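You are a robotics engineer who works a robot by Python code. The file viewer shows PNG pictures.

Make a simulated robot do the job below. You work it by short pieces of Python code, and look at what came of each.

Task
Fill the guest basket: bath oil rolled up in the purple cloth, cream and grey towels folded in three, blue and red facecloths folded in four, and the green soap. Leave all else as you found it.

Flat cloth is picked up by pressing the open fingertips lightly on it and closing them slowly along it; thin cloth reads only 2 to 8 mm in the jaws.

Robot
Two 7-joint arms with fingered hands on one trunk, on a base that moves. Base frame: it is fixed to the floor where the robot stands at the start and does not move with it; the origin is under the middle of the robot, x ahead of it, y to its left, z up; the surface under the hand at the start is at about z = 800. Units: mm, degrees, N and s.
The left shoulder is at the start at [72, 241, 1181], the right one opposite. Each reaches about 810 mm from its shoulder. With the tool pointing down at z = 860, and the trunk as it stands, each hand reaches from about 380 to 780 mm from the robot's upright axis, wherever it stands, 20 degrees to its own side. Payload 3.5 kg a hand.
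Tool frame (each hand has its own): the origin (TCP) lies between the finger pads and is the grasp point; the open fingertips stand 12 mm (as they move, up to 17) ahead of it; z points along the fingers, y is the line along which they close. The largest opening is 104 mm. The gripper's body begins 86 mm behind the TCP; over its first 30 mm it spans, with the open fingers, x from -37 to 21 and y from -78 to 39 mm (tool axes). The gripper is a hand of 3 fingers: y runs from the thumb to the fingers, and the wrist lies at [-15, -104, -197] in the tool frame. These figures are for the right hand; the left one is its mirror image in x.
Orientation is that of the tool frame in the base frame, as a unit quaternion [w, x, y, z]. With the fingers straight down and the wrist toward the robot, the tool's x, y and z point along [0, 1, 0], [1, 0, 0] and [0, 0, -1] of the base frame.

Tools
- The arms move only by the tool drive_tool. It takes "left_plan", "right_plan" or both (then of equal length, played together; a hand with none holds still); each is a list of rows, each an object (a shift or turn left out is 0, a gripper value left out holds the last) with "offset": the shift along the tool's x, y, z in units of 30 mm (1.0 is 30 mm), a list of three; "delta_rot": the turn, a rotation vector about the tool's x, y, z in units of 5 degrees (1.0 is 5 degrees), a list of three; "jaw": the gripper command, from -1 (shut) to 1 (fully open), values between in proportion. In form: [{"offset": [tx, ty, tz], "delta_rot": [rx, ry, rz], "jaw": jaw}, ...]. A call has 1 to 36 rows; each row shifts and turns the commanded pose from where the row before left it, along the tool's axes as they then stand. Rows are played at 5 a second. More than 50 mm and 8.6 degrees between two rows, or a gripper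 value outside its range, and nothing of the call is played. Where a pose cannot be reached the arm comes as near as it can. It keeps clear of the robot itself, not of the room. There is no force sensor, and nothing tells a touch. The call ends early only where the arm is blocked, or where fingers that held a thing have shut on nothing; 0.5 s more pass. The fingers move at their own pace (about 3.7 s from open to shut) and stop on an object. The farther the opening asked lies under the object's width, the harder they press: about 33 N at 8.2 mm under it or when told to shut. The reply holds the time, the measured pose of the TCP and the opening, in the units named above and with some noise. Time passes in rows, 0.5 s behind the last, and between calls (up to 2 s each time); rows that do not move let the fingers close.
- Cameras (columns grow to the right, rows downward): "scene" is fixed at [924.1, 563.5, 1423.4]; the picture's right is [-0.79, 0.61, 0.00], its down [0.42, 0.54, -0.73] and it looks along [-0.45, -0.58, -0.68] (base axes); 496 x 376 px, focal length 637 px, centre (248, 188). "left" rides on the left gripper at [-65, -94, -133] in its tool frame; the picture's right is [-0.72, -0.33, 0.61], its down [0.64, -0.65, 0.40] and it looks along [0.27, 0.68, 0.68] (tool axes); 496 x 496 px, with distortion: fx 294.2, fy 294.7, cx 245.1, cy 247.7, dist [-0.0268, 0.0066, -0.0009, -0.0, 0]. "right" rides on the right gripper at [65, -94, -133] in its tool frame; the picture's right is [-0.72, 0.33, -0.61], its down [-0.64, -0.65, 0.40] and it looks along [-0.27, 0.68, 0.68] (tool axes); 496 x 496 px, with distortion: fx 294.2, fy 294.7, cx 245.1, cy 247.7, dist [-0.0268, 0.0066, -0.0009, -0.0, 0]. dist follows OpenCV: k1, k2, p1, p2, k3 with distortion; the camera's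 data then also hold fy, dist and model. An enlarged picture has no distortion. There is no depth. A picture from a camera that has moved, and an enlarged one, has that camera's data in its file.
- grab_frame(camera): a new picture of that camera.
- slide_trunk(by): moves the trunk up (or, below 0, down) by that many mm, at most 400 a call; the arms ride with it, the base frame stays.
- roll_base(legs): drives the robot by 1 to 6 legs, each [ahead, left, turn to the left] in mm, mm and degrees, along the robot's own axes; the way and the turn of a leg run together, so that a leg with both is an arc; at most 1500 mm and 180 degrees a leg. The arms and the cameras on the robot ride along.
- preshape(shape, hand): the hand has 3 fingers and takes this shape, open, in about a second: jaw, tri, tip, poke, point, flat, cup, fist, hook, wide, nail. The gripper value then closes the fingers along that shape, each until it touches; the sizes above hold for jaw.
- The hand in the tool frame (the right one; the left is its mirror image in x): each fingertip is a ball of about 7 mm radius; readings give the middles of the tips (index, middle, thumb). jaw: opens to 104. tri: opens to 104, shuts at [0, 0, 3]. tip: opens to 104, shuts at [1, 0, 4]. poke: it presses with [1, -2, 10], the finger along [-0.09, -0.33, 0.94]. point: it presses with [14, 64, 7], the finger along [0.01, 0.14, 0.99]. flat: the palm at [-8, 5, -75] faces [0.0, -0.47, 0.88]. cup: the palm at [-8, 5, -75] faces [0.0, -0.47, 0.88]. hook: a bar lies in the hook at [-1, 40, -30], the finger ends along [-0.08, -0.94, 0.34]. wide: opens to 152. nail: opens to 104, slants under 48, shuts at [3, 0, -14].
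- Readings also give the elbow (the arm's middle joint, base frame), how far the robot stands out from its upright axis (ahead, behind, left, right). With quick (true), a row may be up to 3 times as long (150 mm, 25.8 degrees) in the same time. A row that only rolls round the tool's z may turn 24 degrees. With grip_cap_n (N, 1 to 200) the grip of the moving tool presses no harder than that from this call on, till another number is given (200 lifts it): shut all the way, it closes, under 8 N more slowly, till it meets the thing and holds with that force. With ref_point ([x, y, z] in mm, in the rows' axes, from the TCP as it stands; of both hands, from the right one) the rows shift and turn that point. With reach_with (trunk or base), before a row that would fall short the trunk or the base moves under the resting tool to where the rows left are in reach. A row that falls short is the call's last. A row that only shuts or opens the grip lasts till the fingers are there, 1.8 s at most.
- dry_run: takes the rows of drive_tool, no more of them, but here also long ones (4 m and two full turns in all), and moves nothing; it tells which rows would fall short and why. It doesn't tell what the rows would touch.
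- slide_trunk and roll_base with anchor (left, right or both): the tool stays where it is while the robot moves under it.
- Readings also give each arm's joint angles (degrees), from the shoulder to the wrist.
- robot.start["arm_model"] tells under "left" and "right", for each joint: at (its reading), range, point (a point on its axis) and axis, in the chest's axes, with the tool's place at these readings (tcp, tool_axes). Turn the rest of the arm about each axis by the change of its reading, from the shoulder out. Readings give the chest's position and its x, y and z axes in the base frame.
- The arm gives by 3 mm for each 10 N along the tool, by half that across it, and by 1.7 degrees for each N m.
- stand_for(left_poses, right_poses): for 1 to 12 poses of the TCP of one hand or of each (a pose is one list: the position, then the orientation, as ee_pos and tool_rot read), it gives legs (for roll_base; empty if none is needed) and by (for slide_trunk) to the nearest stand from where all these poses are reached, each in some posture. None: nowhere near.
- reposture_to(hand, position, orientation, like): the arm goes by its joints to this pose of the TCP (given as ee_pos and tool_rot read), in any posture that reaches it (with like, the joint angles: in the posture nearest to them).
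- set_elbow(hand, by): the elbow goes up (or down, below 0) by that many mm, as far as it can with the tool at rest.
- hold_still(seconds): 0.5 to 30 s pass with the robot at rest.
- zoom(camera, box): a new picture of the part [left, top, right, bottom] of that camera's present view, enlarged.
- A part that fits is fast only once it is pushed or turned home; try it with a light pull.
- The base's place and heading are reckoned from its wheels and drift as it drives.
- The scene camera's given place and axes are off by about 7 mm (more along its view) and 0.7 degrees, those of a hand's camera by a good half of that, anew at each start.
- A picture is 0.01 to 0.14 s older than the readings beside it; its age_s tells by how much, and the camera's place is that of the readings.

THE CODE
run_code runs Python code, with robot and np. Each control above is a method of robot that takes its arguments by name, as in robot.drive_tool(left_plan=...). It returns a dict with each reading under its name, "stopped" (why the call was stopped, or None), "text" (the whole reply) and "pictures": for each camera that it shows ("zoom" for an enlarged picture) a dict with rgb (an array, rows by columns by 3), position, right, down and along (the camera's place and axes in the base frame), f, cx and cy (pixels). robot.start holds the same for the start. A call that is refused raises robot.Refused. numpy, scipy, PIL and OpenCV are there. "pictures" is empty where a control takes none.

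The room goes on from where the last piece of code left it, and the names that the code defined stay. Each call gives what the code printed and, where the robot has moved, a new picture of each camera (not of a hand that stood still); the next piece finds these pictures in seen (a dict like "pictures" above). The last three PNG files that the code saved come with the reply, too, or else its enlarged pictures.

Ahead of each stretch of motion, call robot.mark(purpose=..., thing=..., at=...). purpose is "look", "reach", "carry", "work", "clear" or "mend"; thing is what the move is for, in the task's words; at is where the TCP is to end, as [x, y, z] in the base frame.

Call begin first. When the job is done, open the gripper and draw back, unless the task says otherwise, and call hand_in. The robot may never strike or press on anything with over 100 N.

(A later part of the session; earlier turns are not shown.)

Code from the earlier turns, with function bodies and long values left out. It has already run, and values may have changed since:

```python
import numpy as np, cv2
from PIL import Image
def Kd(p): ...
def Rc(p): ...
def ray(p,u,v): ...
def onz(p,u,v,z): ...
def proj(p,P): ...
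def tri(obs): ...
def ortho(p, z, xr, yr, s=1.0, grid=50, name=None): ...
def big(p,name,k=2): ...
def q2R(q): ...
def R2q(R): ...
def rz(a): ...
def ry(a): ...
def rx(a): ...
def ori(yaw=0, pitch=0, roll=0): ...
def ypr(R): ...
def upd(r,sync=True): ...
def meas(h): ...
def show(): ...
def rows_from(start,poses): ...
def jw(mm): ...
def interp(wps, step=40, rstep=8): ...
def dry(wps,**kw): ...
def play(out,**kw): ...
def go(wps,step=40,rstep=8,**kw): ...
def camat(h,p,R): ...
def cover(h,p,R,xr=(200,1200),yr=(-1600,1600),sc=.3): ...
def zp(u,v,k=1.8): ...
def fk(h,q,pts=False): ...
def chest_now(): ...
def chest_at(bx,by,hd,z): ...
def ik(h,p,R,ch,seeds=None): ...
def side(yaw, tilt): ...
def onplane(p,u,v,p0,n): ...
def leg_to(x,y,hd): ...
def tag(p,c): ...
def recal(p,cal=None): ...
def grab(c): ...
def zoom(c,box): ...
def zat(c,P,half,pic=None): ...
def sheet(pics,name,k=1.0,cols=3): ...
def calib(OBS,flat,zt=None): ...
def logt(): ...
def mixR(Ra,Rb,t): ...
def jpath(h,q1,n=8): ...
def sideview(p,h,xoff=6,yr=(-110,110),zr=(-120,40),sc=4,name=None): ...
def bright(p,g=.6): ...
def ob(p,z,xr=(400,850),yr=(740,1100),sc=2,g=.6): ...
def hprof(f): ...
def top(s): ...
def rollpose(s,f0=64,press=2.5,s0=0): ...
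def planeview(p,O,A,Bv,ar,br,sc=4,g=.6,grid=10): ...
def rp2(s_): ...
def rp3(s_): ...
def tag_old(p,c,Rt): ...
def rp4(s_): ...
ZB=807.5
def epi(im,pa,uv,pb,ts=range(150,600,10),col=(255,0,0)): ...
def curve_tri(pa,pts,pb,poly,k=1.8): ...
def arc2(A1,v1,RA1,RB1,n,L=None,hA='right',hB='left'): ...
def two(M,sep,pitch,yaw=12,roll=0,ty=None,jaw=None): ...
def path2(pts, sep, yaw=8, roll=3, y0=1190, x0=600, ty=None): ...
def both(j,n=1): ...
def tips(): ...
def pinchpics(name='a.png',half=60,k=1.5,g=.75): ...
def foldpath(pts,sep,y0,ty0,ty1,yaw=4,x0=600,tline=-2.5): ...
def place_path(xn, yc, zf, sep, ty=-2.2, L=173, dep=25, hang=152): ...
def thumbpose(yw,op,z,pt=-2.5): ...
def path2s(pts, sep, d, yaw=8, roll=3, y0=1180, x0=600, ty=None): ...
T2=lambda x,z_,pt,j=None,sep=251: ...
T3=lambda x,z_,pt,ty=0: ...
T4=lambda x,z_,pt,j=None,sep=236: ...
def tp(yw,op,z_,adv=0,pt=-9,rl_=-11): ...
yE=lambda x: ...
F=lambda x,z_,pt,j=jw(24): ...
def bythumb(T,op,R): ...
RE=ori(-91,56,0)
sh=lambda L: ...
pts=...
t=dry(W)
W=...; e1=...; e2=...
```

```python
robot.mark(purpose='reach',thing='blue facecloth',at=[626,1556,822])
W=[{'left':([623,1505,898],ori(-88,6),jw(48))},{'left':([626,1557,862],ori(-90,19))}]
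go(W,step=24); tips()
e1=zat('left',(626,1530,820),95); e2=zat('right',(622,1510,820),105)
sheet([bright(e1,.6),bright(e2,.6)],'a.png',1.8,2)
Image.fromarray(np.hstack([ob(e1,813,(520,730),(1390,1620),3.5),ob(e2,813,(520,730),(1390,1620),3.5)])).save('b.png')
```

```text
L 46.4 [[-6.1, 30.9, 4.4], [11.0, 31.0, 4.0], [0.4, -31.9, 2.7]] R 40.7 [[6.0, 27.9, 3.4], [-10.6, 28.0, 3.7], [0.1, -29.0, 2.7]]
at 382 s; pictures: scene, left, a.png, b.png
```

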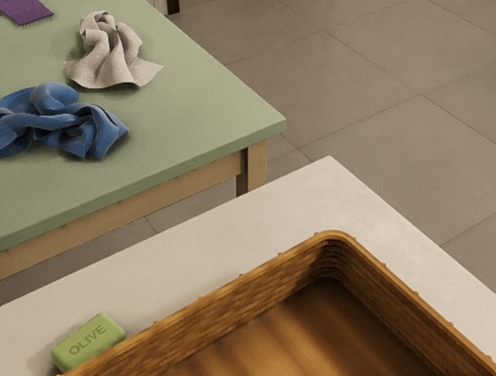

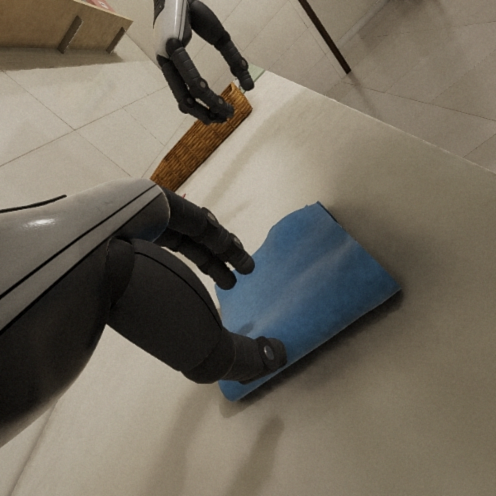

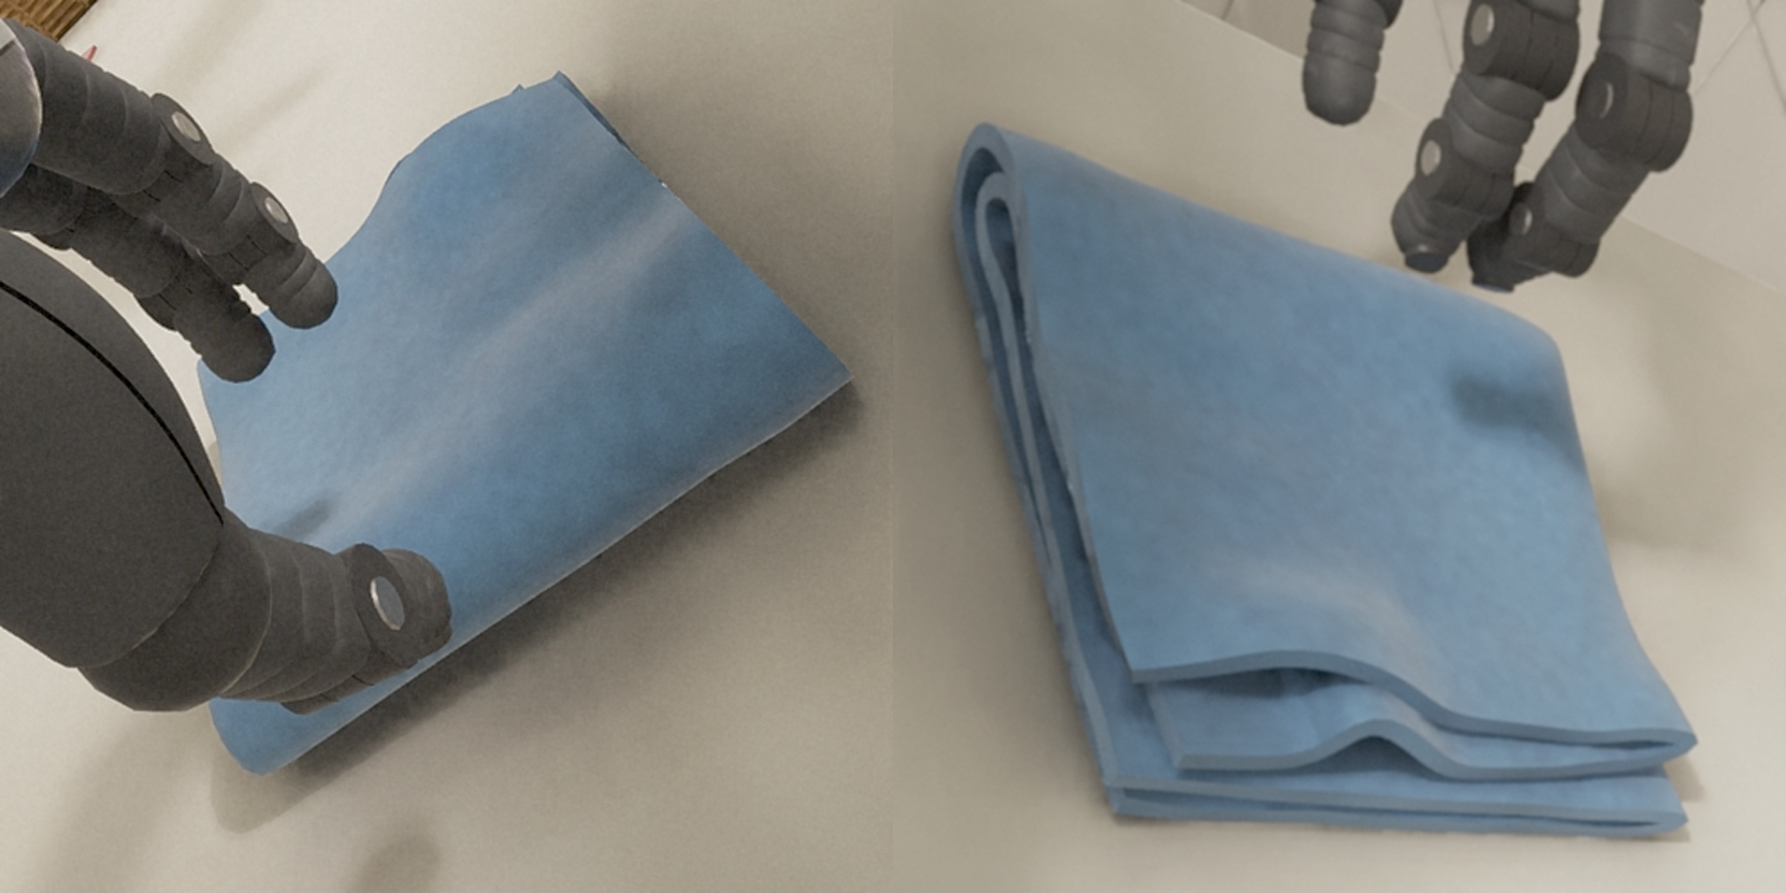

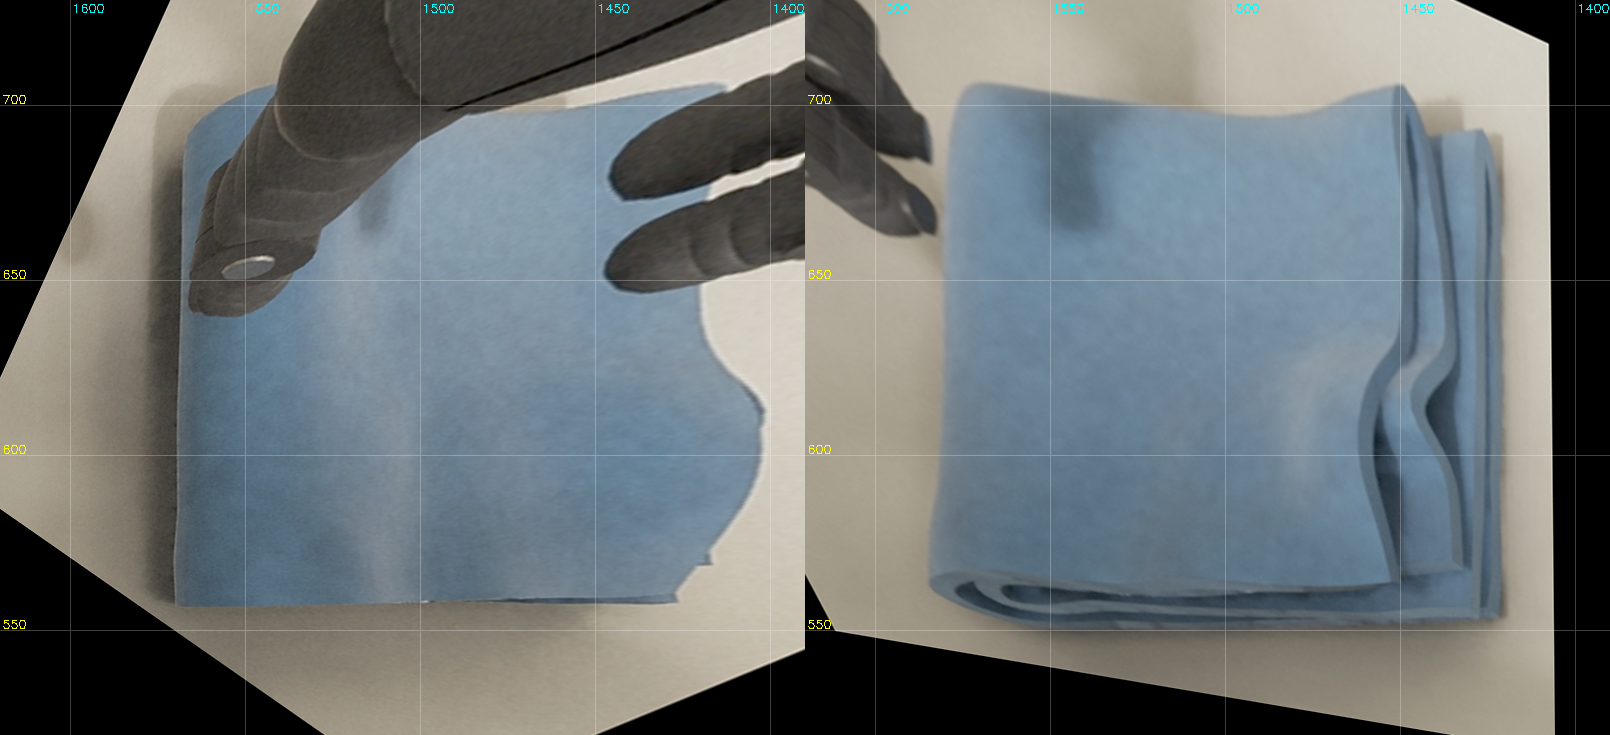

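```python
def scoop(x,yF,zF,yT,zT,yaw=-90):
    d=np.hypot(yT-yF,zF-zT); pt=np.degrees(np.arctan2(zF-zT,yT-yF)); R=ori(yaw,pt); op=d-15
    return (np.array([x,(yF+yT)/2,(zF+zT)/2])-R[:,2]*3.6,R,jw(op))
zF=826.5
s0=scoop(626,1524.5,zF,1583,808.2)
W=[{'left':(s0[0]+[0,0,12],s0[1],s0[2]),'step':16},{'left':s0,'step':6}]
for yT,zT in ((1577,808),(1571,808),(1565,808),(1559,808.3),(1553,809),(1548,810)): W.append({'left':scoop(626,1524.5,zF,yT,zT)})
s1=scoop(626,1524.5,zF,1543,812.5)
W+=[{'left':s1[:2]+(-1,)},{'left':(None,None,-1),'n':2}]
print([ (ypr(w['left'][1])[1],round((w['left'][2]+1)*52)) for w in W[:-1]])
t=dry(W[:-1]); print(t)
if t.startswith('every'):
    go(W,grip_cap_n=18); print(meas('left')[0]); tips()
    e1=zat('left',(626,1540,820),85); e2=zat('right',(622,1510,820),105)
    sheet([bright(e1,.6),bright(e2,.6)],'a.png',1.8,2)
```

```text
[(np.float64(17.4), 46), (np.float64(17.4), 46), (np.float64(19.4), 41), (np.float64(21.7), 35), (np.float64(24.6), 30), (np.float64(27.8), 24), (np.float64(31.6), 18), (np.float64(35.1), 14), (np.float64(37.1), 0)]
every row is in reach
left fingertips at the last pose, as now bent (base frame): [[620.0, 1508.0, 836.0], [637.0, 1508.0, 836.0], [626.0, 1559.0, 799.0]]
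[ 625.6 1536.   821. ]
L 12.5 [[-6.2, 14.2, 4.0], [11.3, 13.8, 3.8], [-1.2, -8.0, 0.5]] R 40.7 [[6.0, 27.9, 3.4], [-10.6, 28.0, 3.7], [0.1, -29.0, 2.7]]
at 385 s; pictures: scene, left, a.png
```

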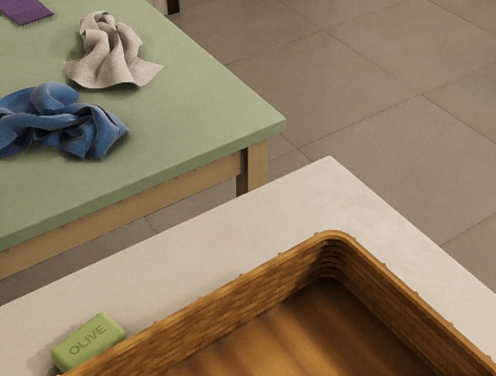

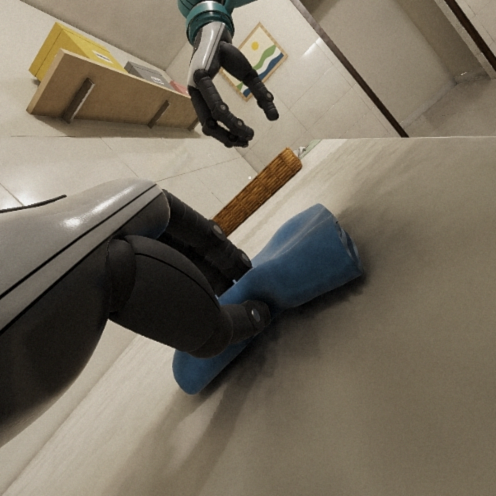

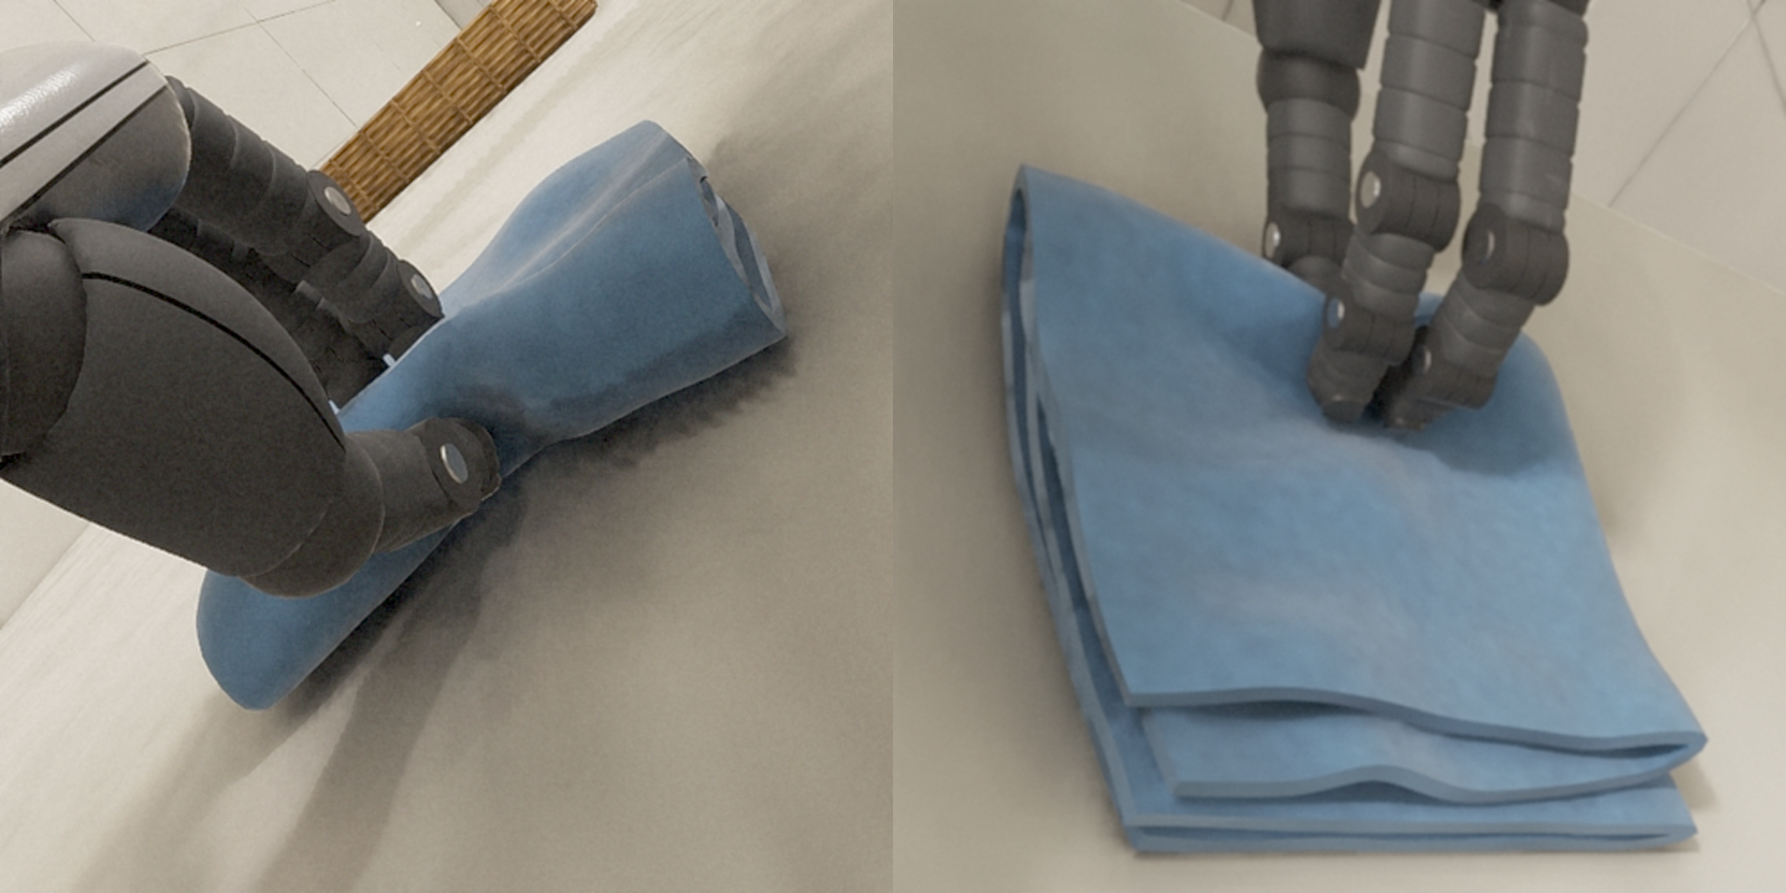

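```python
robot.mark(purpose='carry',thing='blue facecloth',at=[600,1560,1030])
W=[{'left':([626,1535,836],ori(-90,37)),'step':8},{'left':([624,1530,900],ori(-90,36)),'step':20},
   {'left':([600,1560,1030],ori(-90,35)),'right':([540,1300,1020],ori(42,4)),'step':26}]
t=dry(W); print(t[:200])
if t.startswith('every'):
    go(W); tips(); show()
    e1=zat('left',(600,1535,990),95); e2=zat('right',(600,1530,975),105)
    sheet([bright(e1,.6),bright(e2,.6)],'a.png',1.8,2)
```

```text
every row is in reach
left fingertips at the last pose, as now bent (base frame): [[593.0, 1546.0, 1033.0], [610.0, 1546.0, 1033.0], [599.0, 1565.0, 1023.0]]
right fingertips at the last pose, as now 
L 12.2 [[-6.5, 12.9, 3.9], [11.5, 11.7, 3.9], [-1.2, -8.0, 0.5]] R 40.7 [[6.0, 27.9, 3.4], [-10.6, 28.0, 3.7], [0.1, -29.0, 2.7]]
left [ 599.5 1559.8 1029.1] ypr [-90.5  35.2   0.4] open 12.2 jaw q [75.8, 40.1, -63.0, 104.3, -64.8, 42.2, 138.4] elb [467.0, 1988.0, 1067.0]
right [ 540.3 1298.8 1019.2] ypr [42.2  3.9  0.2] open 40.7 jaw q [64.0, 75.1, -38.3, 123.8, 93.9, -68.0, -2.2] elb [244.0, 1061.0, 1118.0]
base [119.4, 1603.2, -5.0] trunk [-252.0, 502.0] chest [180.5, 1595.6, 1158.5] t 388.4 stopped None
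at 389 s; pictures: scene, right, left, a.png
```

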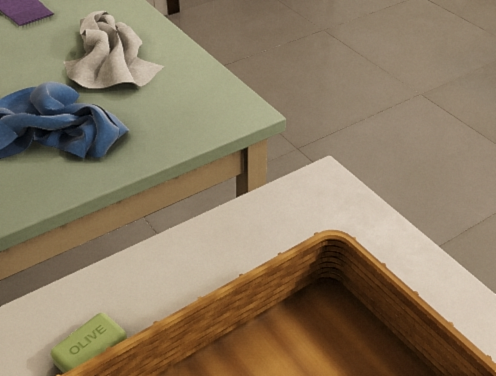

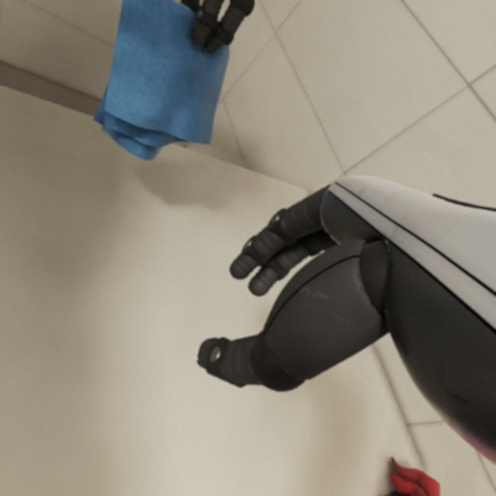

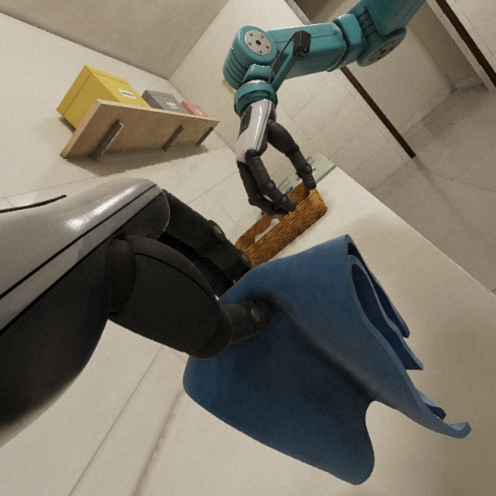

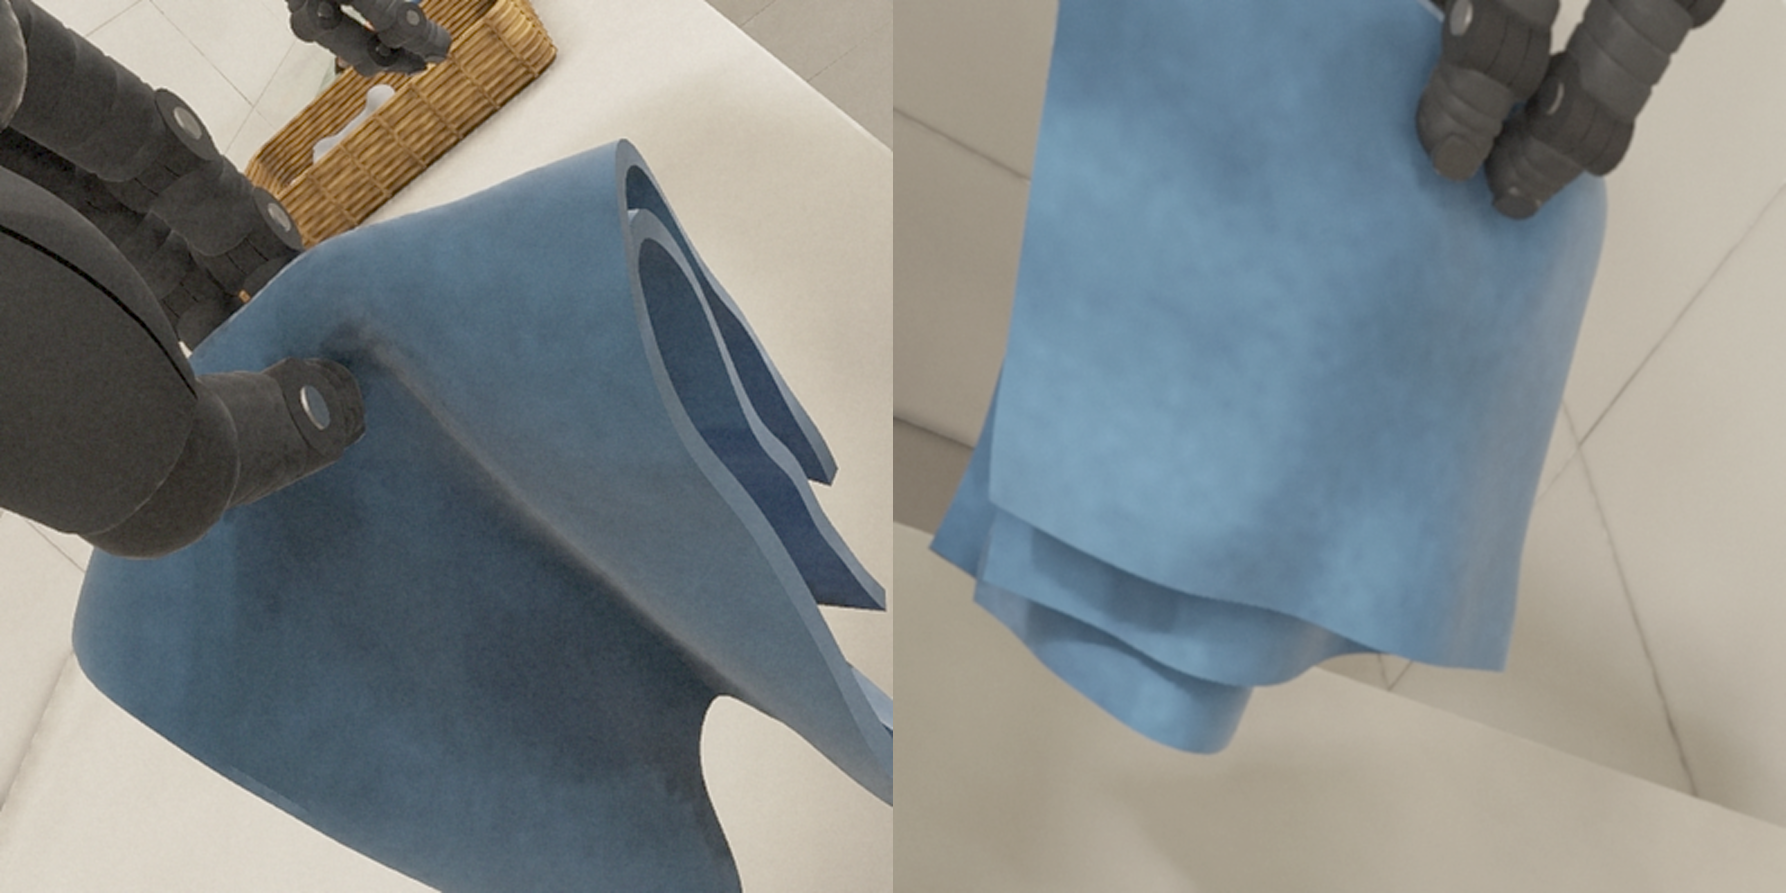

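```python
robot.mark(purpose='carry',thing='blue facecloth',at=[593,357,1030])
upd(robot.roll_base(legs=[leg_to(114,400,-5)])); show(); tips()
pl=grab('left'); pr=grab('right')
Image.fromarray(np.hstack([ob(pl,ZB,(450,1000),(100,700),1.5),ob(pr,ZB,(450,1000),(100,700),1.5)])).save('b.png')
```

```text
left [ 581.4  329.8 1028.9] ypr [-91.1  34.9  -0. ] open 12.2 jaw q [76.0, 40.0, -63.2, 104.2, -64.8, 42.4, 138.9] elb [455.0, 759.0, 1068.0]
right [ 519.2   70.  1018.9] ypr [41.5  3.8  0.2] open 40.7 jaw q [64.0, 75.0, -38.3, 123.7, 93.8, -68.0, -2.2] elb [220.0, -164.0, 1118.0]
base [105.9, 376.7, -6.1] trunk [-252.0, 502.0] chest [163.3, 371.6, 1158.5] t 395.8 stopped None
L 12.2 [[-6.5, 12.9, 3.9], [11.5, 11.7, 3.9], [-1.2, -8.0, 0.5]] R 40.7 [[6.0, 27.9, 3.4], [-10.6, 28.0, 3.7], [0.1, -29.0, 2.7]]
at 396 s; pictures: scene, right, left, b.png
```

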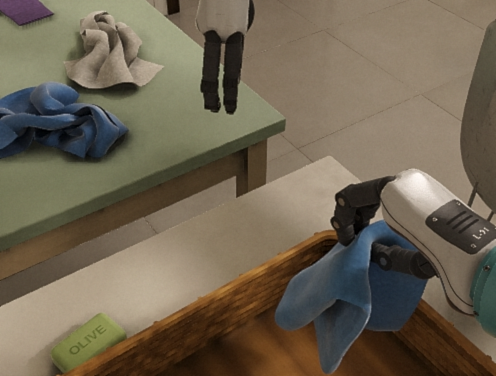

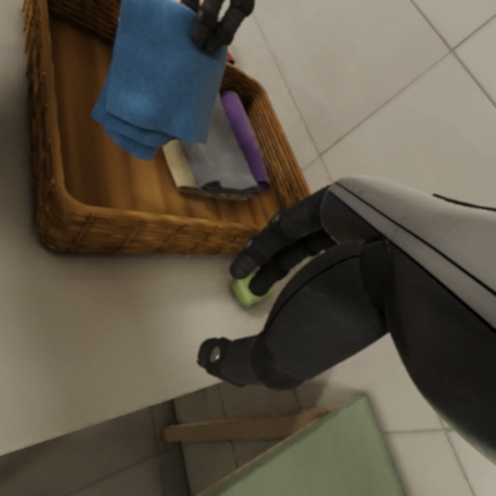

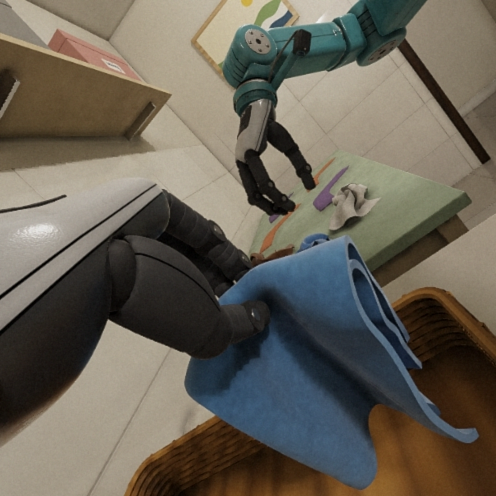

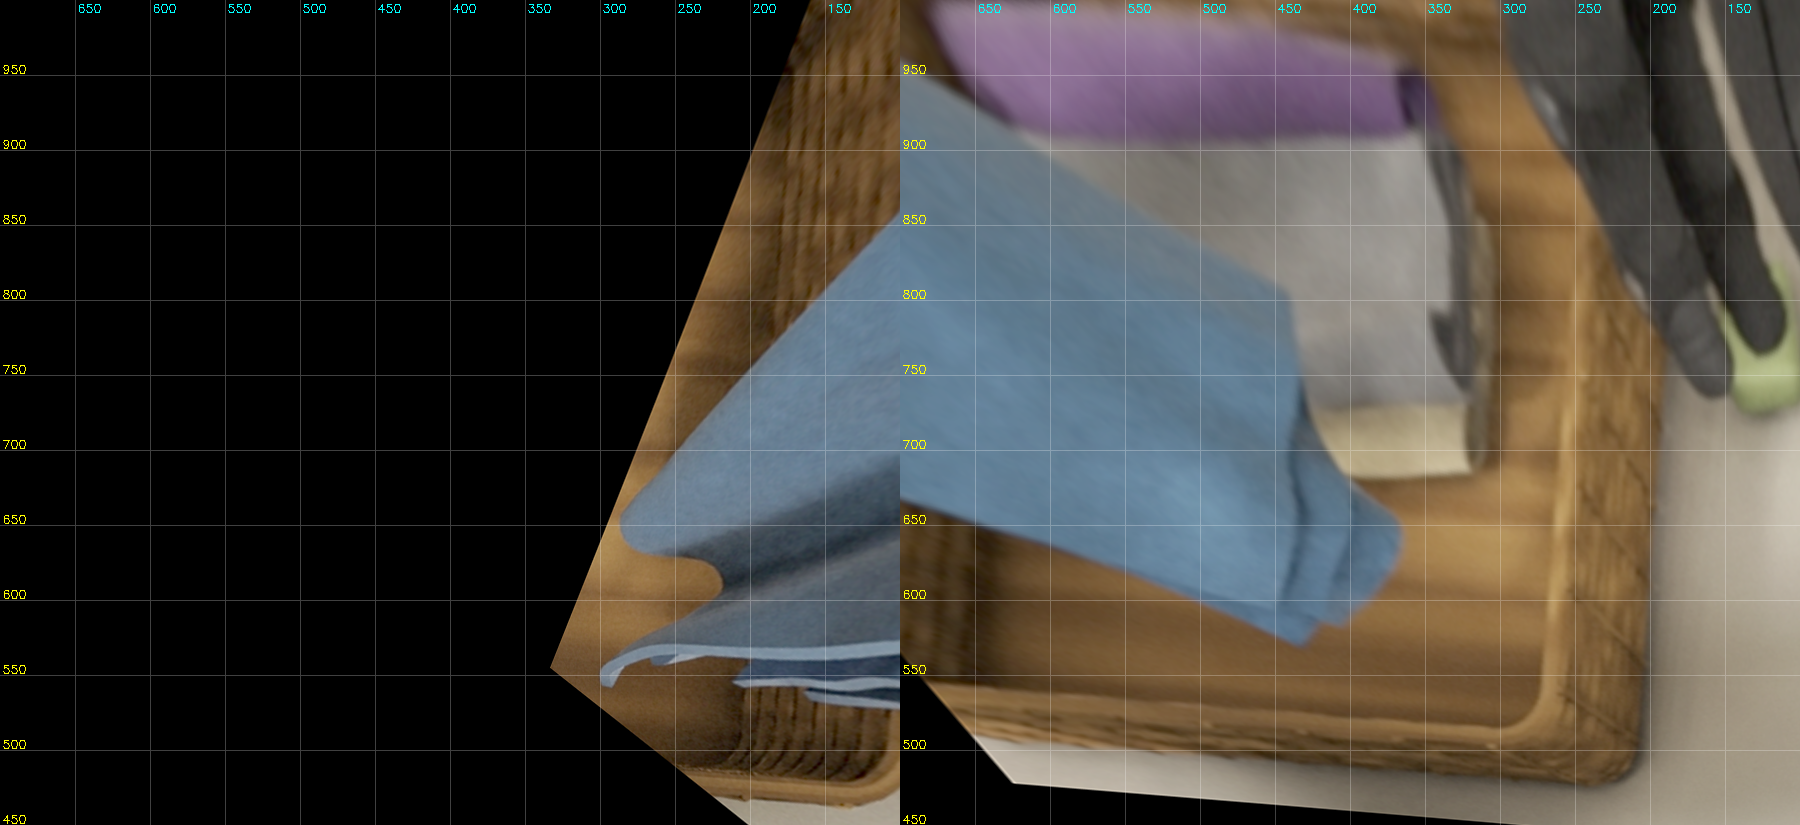

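```python
e1=zoom('left',[246,230,496,480+16]); e2=zoom('right',[70,20,250,200])
e1=zoom('left',[230,230,496,496])
sheet([bright(e1,.6),bright(e2,.6)],'a.png',1.8,2)
es=zoom('scene',[250,176,450,376]); sheet([bright(es,.6)],'b.png',1.6,1)
print(pl['position'],pr['position'])
for uv in ((478,436),(372,482),(372,405),(447,414),(422,370),(410,335)):
    print(uv,[onz(pl,*uv,z_).round() for z_ in (940,925,910)])
for uv in ((92,115),(103,128),(148,158),(157,147),(210,142),(103,110)):
    print('R',uv,[onz(pr,*uv,z_).round() for z_ in (940,925,910)])
```

```text
[ 519.90509885  486.45588336 1084.57779502] [ 402.06989846   51.76105488 1144.82985515]
(478, 436) [array([530., 387., 940.]), array([532., 376., 925.]), array([533., 366., 910.])]
(372, 482) [array([583., 383., 940.]), array([590., 372., 925.]), array([596., 361., 910.])]
(372, 405) [array([568., 346., 940.]), array([573., 331., 925.]), array([578., 317., 910.])]
(447, 414) [array([536., 372., 940.]), array([537., 360., 925.]), array([539., 348., 910.])]
(422, 370) [array([533., 344., 940.]), array([535., 329., 925.]), array([536., 314., 910.])]
(410, 335) [array([526., 316., 940.]), array([527., 298., 925.]), array([528., 281., 910.])]
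R (92, 115) [array([506., 285., 940.]), array([513., 302., 925.]), array([521., 319., 910.])]
R (103, 128) [array([513., 272., 940.]), array([521., 288., 925.]), array([529., 304., 910.])]
R (148, 158) [array([551., 245., 940.]), array([562., 260., 925.]), array([573., 274., 910.])]
R (157, 147) [array([566., 263., 940.]), array([578., 278., 925.]), array([590., 294., 910.])]
R (210, 142) [array([650., 292., 940.]), array([668., 310., 925.]), array([687., 328., 910.])]
R (103, 110) [array([518., 295., 940.]), array([526., 313., 925.]), array([535., 331., 910.])]
at 398 s; pictures: a.png, b.png
```

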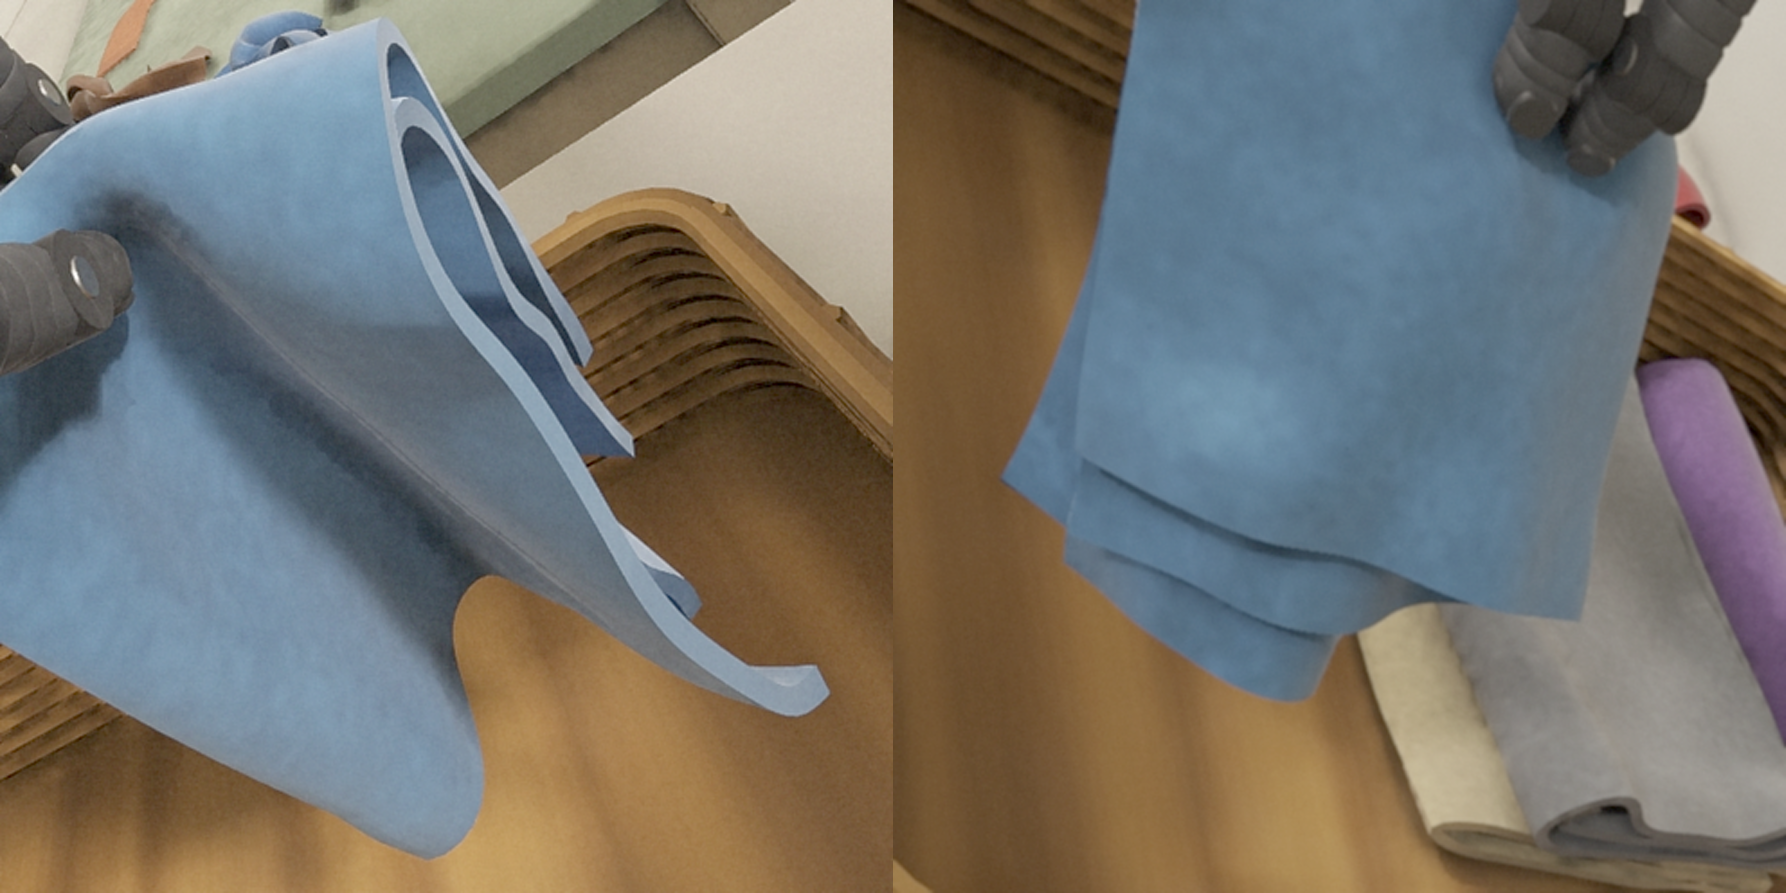

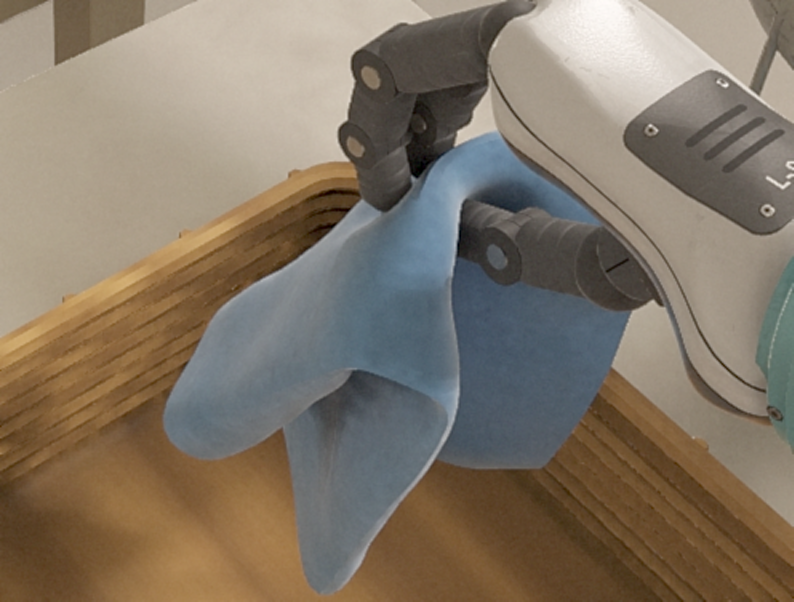

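```python
robot.mark(purpose='carry',thing='blue facecloth',at=[598,545,834])
LP=lambda y,z_,pt,j=None,x0=596,yw=-94: ([x0+0.075*(y-510),y,z_],ori(yw,pt),j)
W=[{'left':LP(358,985,42),'right':([520,110,1020],ori(48,4)),'step':22},{'left':LP(385,952,46),'right':([520,140,1020],ori(52,4)),'step':18},{'left':LP(425,930,46),'right':([520,170,1020],ori(55,4)),'step':16},{'left':LP(462,910,42),'right':([520,195,1020],ori(57,4)),'step':16}]
W2=[{'left':LP(y,z_,pt),'step':16} for y,z_,pt in ((495,887,34),(520,865,24),(537,847,15),(545,834,10))]
t=dry(W+W2); print(t)
if t.startswith('every'):
    go(W); tips()
    e1=zoom('left',[200,200,496,496]); e2=zat('right',(590,440,850),120)
    sheet([bright(e1,.6),bright(e2,.6)],'a.png',1.8,2)
```

```text
every row is in reach
left fingertips at the last pose, as now bent (base frame): [[591.0, 532.0, 832.0], [608.0, 532.0, 832.0], [598.0, 553.0, 831.0]]
right fingertips at the last pose, as now bent (base frame): [[531.0, 222.0, 1018.0], [545.0, 213.0, 1018.0], [505.0, 171.0, 1015.0]]
L 12.2 [[-6.3, 14.2, 4.0], [11.5, 11.7, 3.9], [-2.7, -7.6, 1.0]] R 40.7 [[6.0, 27.9, 3.4], [-10.6, 28.0, 3.7], [0.1, -29.0, 2.7]]
at 401 s; pictures: scene, right, left, a.png
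```

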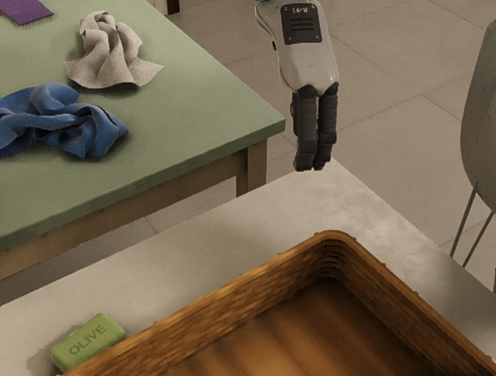

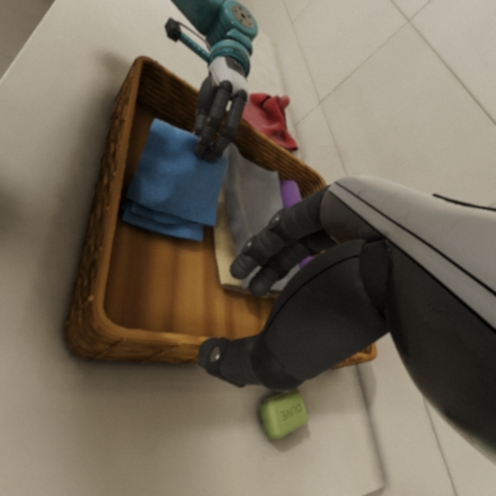

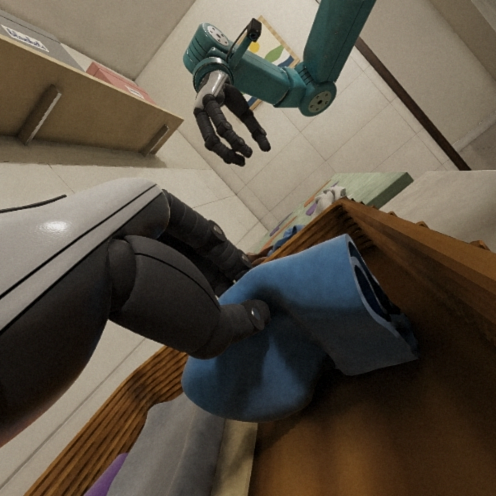

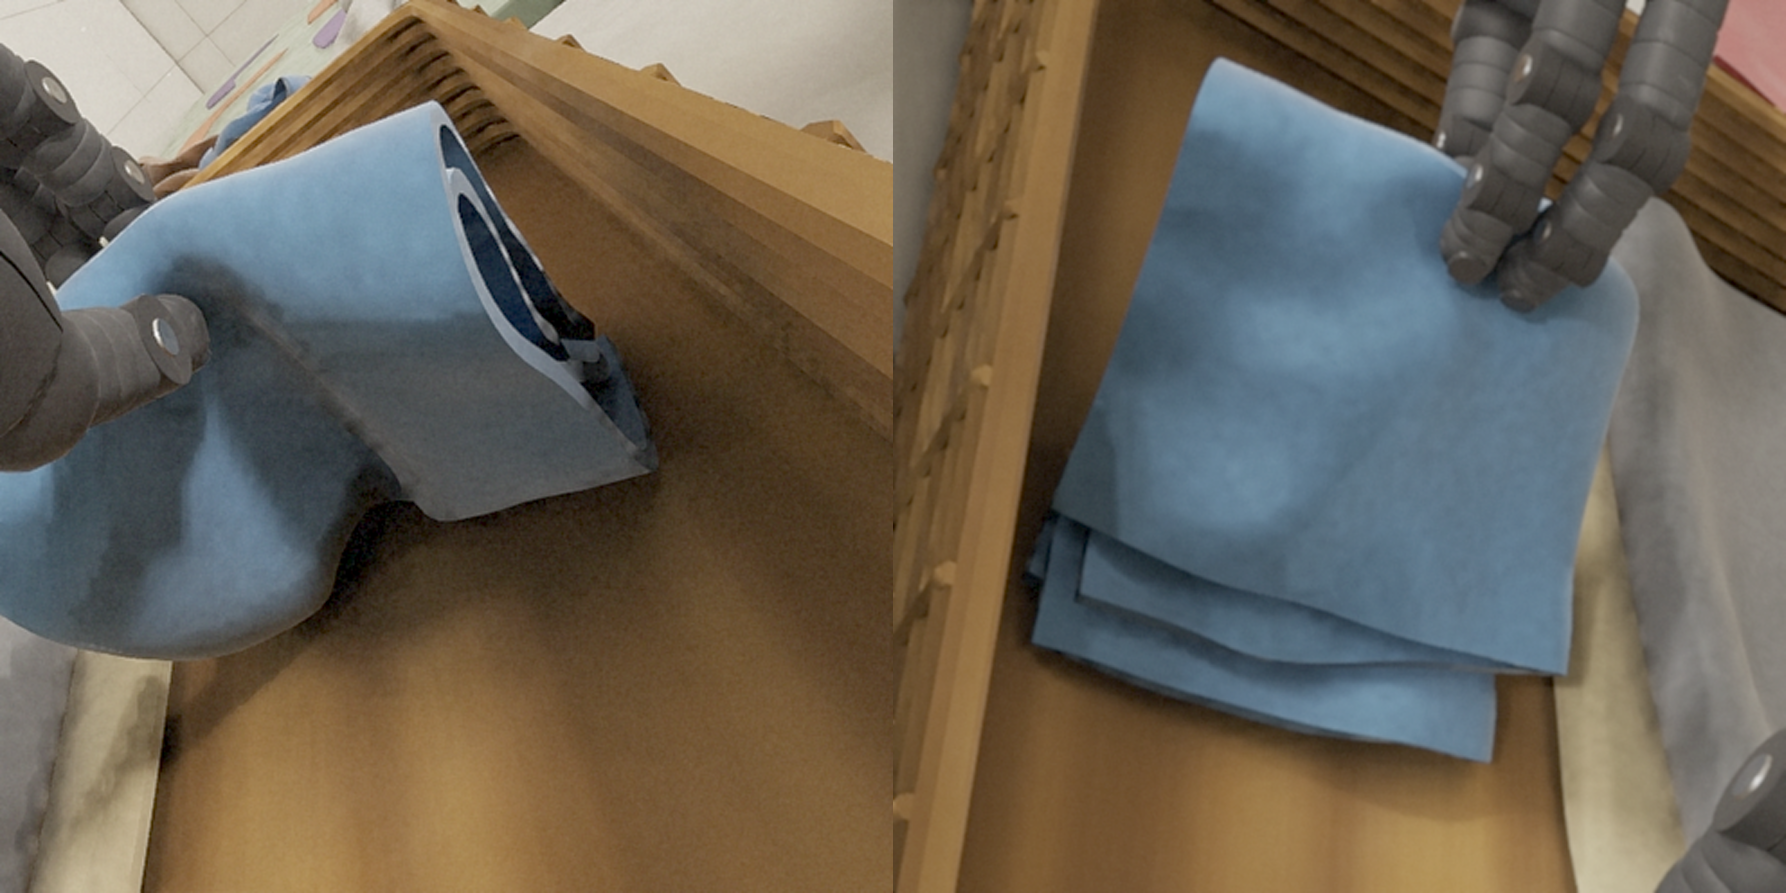

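```python
W2[-1]['step']=8
go(W2); tips()
e1=zoom('left',[200,200,496,496]); e2=zat('right',(595,510,825),120)
sheet([bright(e1,.6),bright(e2,.6)],'a.png',1.8,2)
Image.fromarray(ob(e2,818,(470,730),(380,680),3)).save('b.png')
```

```text
L 10.3 [[-6.8, 10.8, 3.2], [10.7, 10.5, 2.8], [-2.1, -10.0, 2.6]] R 40.7 [[6.0, 27.9, 3.4], [-10.6, 28.0, 3.7], [0.1, -29.0, 2.7]]
at 403 s; pictures: scene, left, a.png, b.png
```

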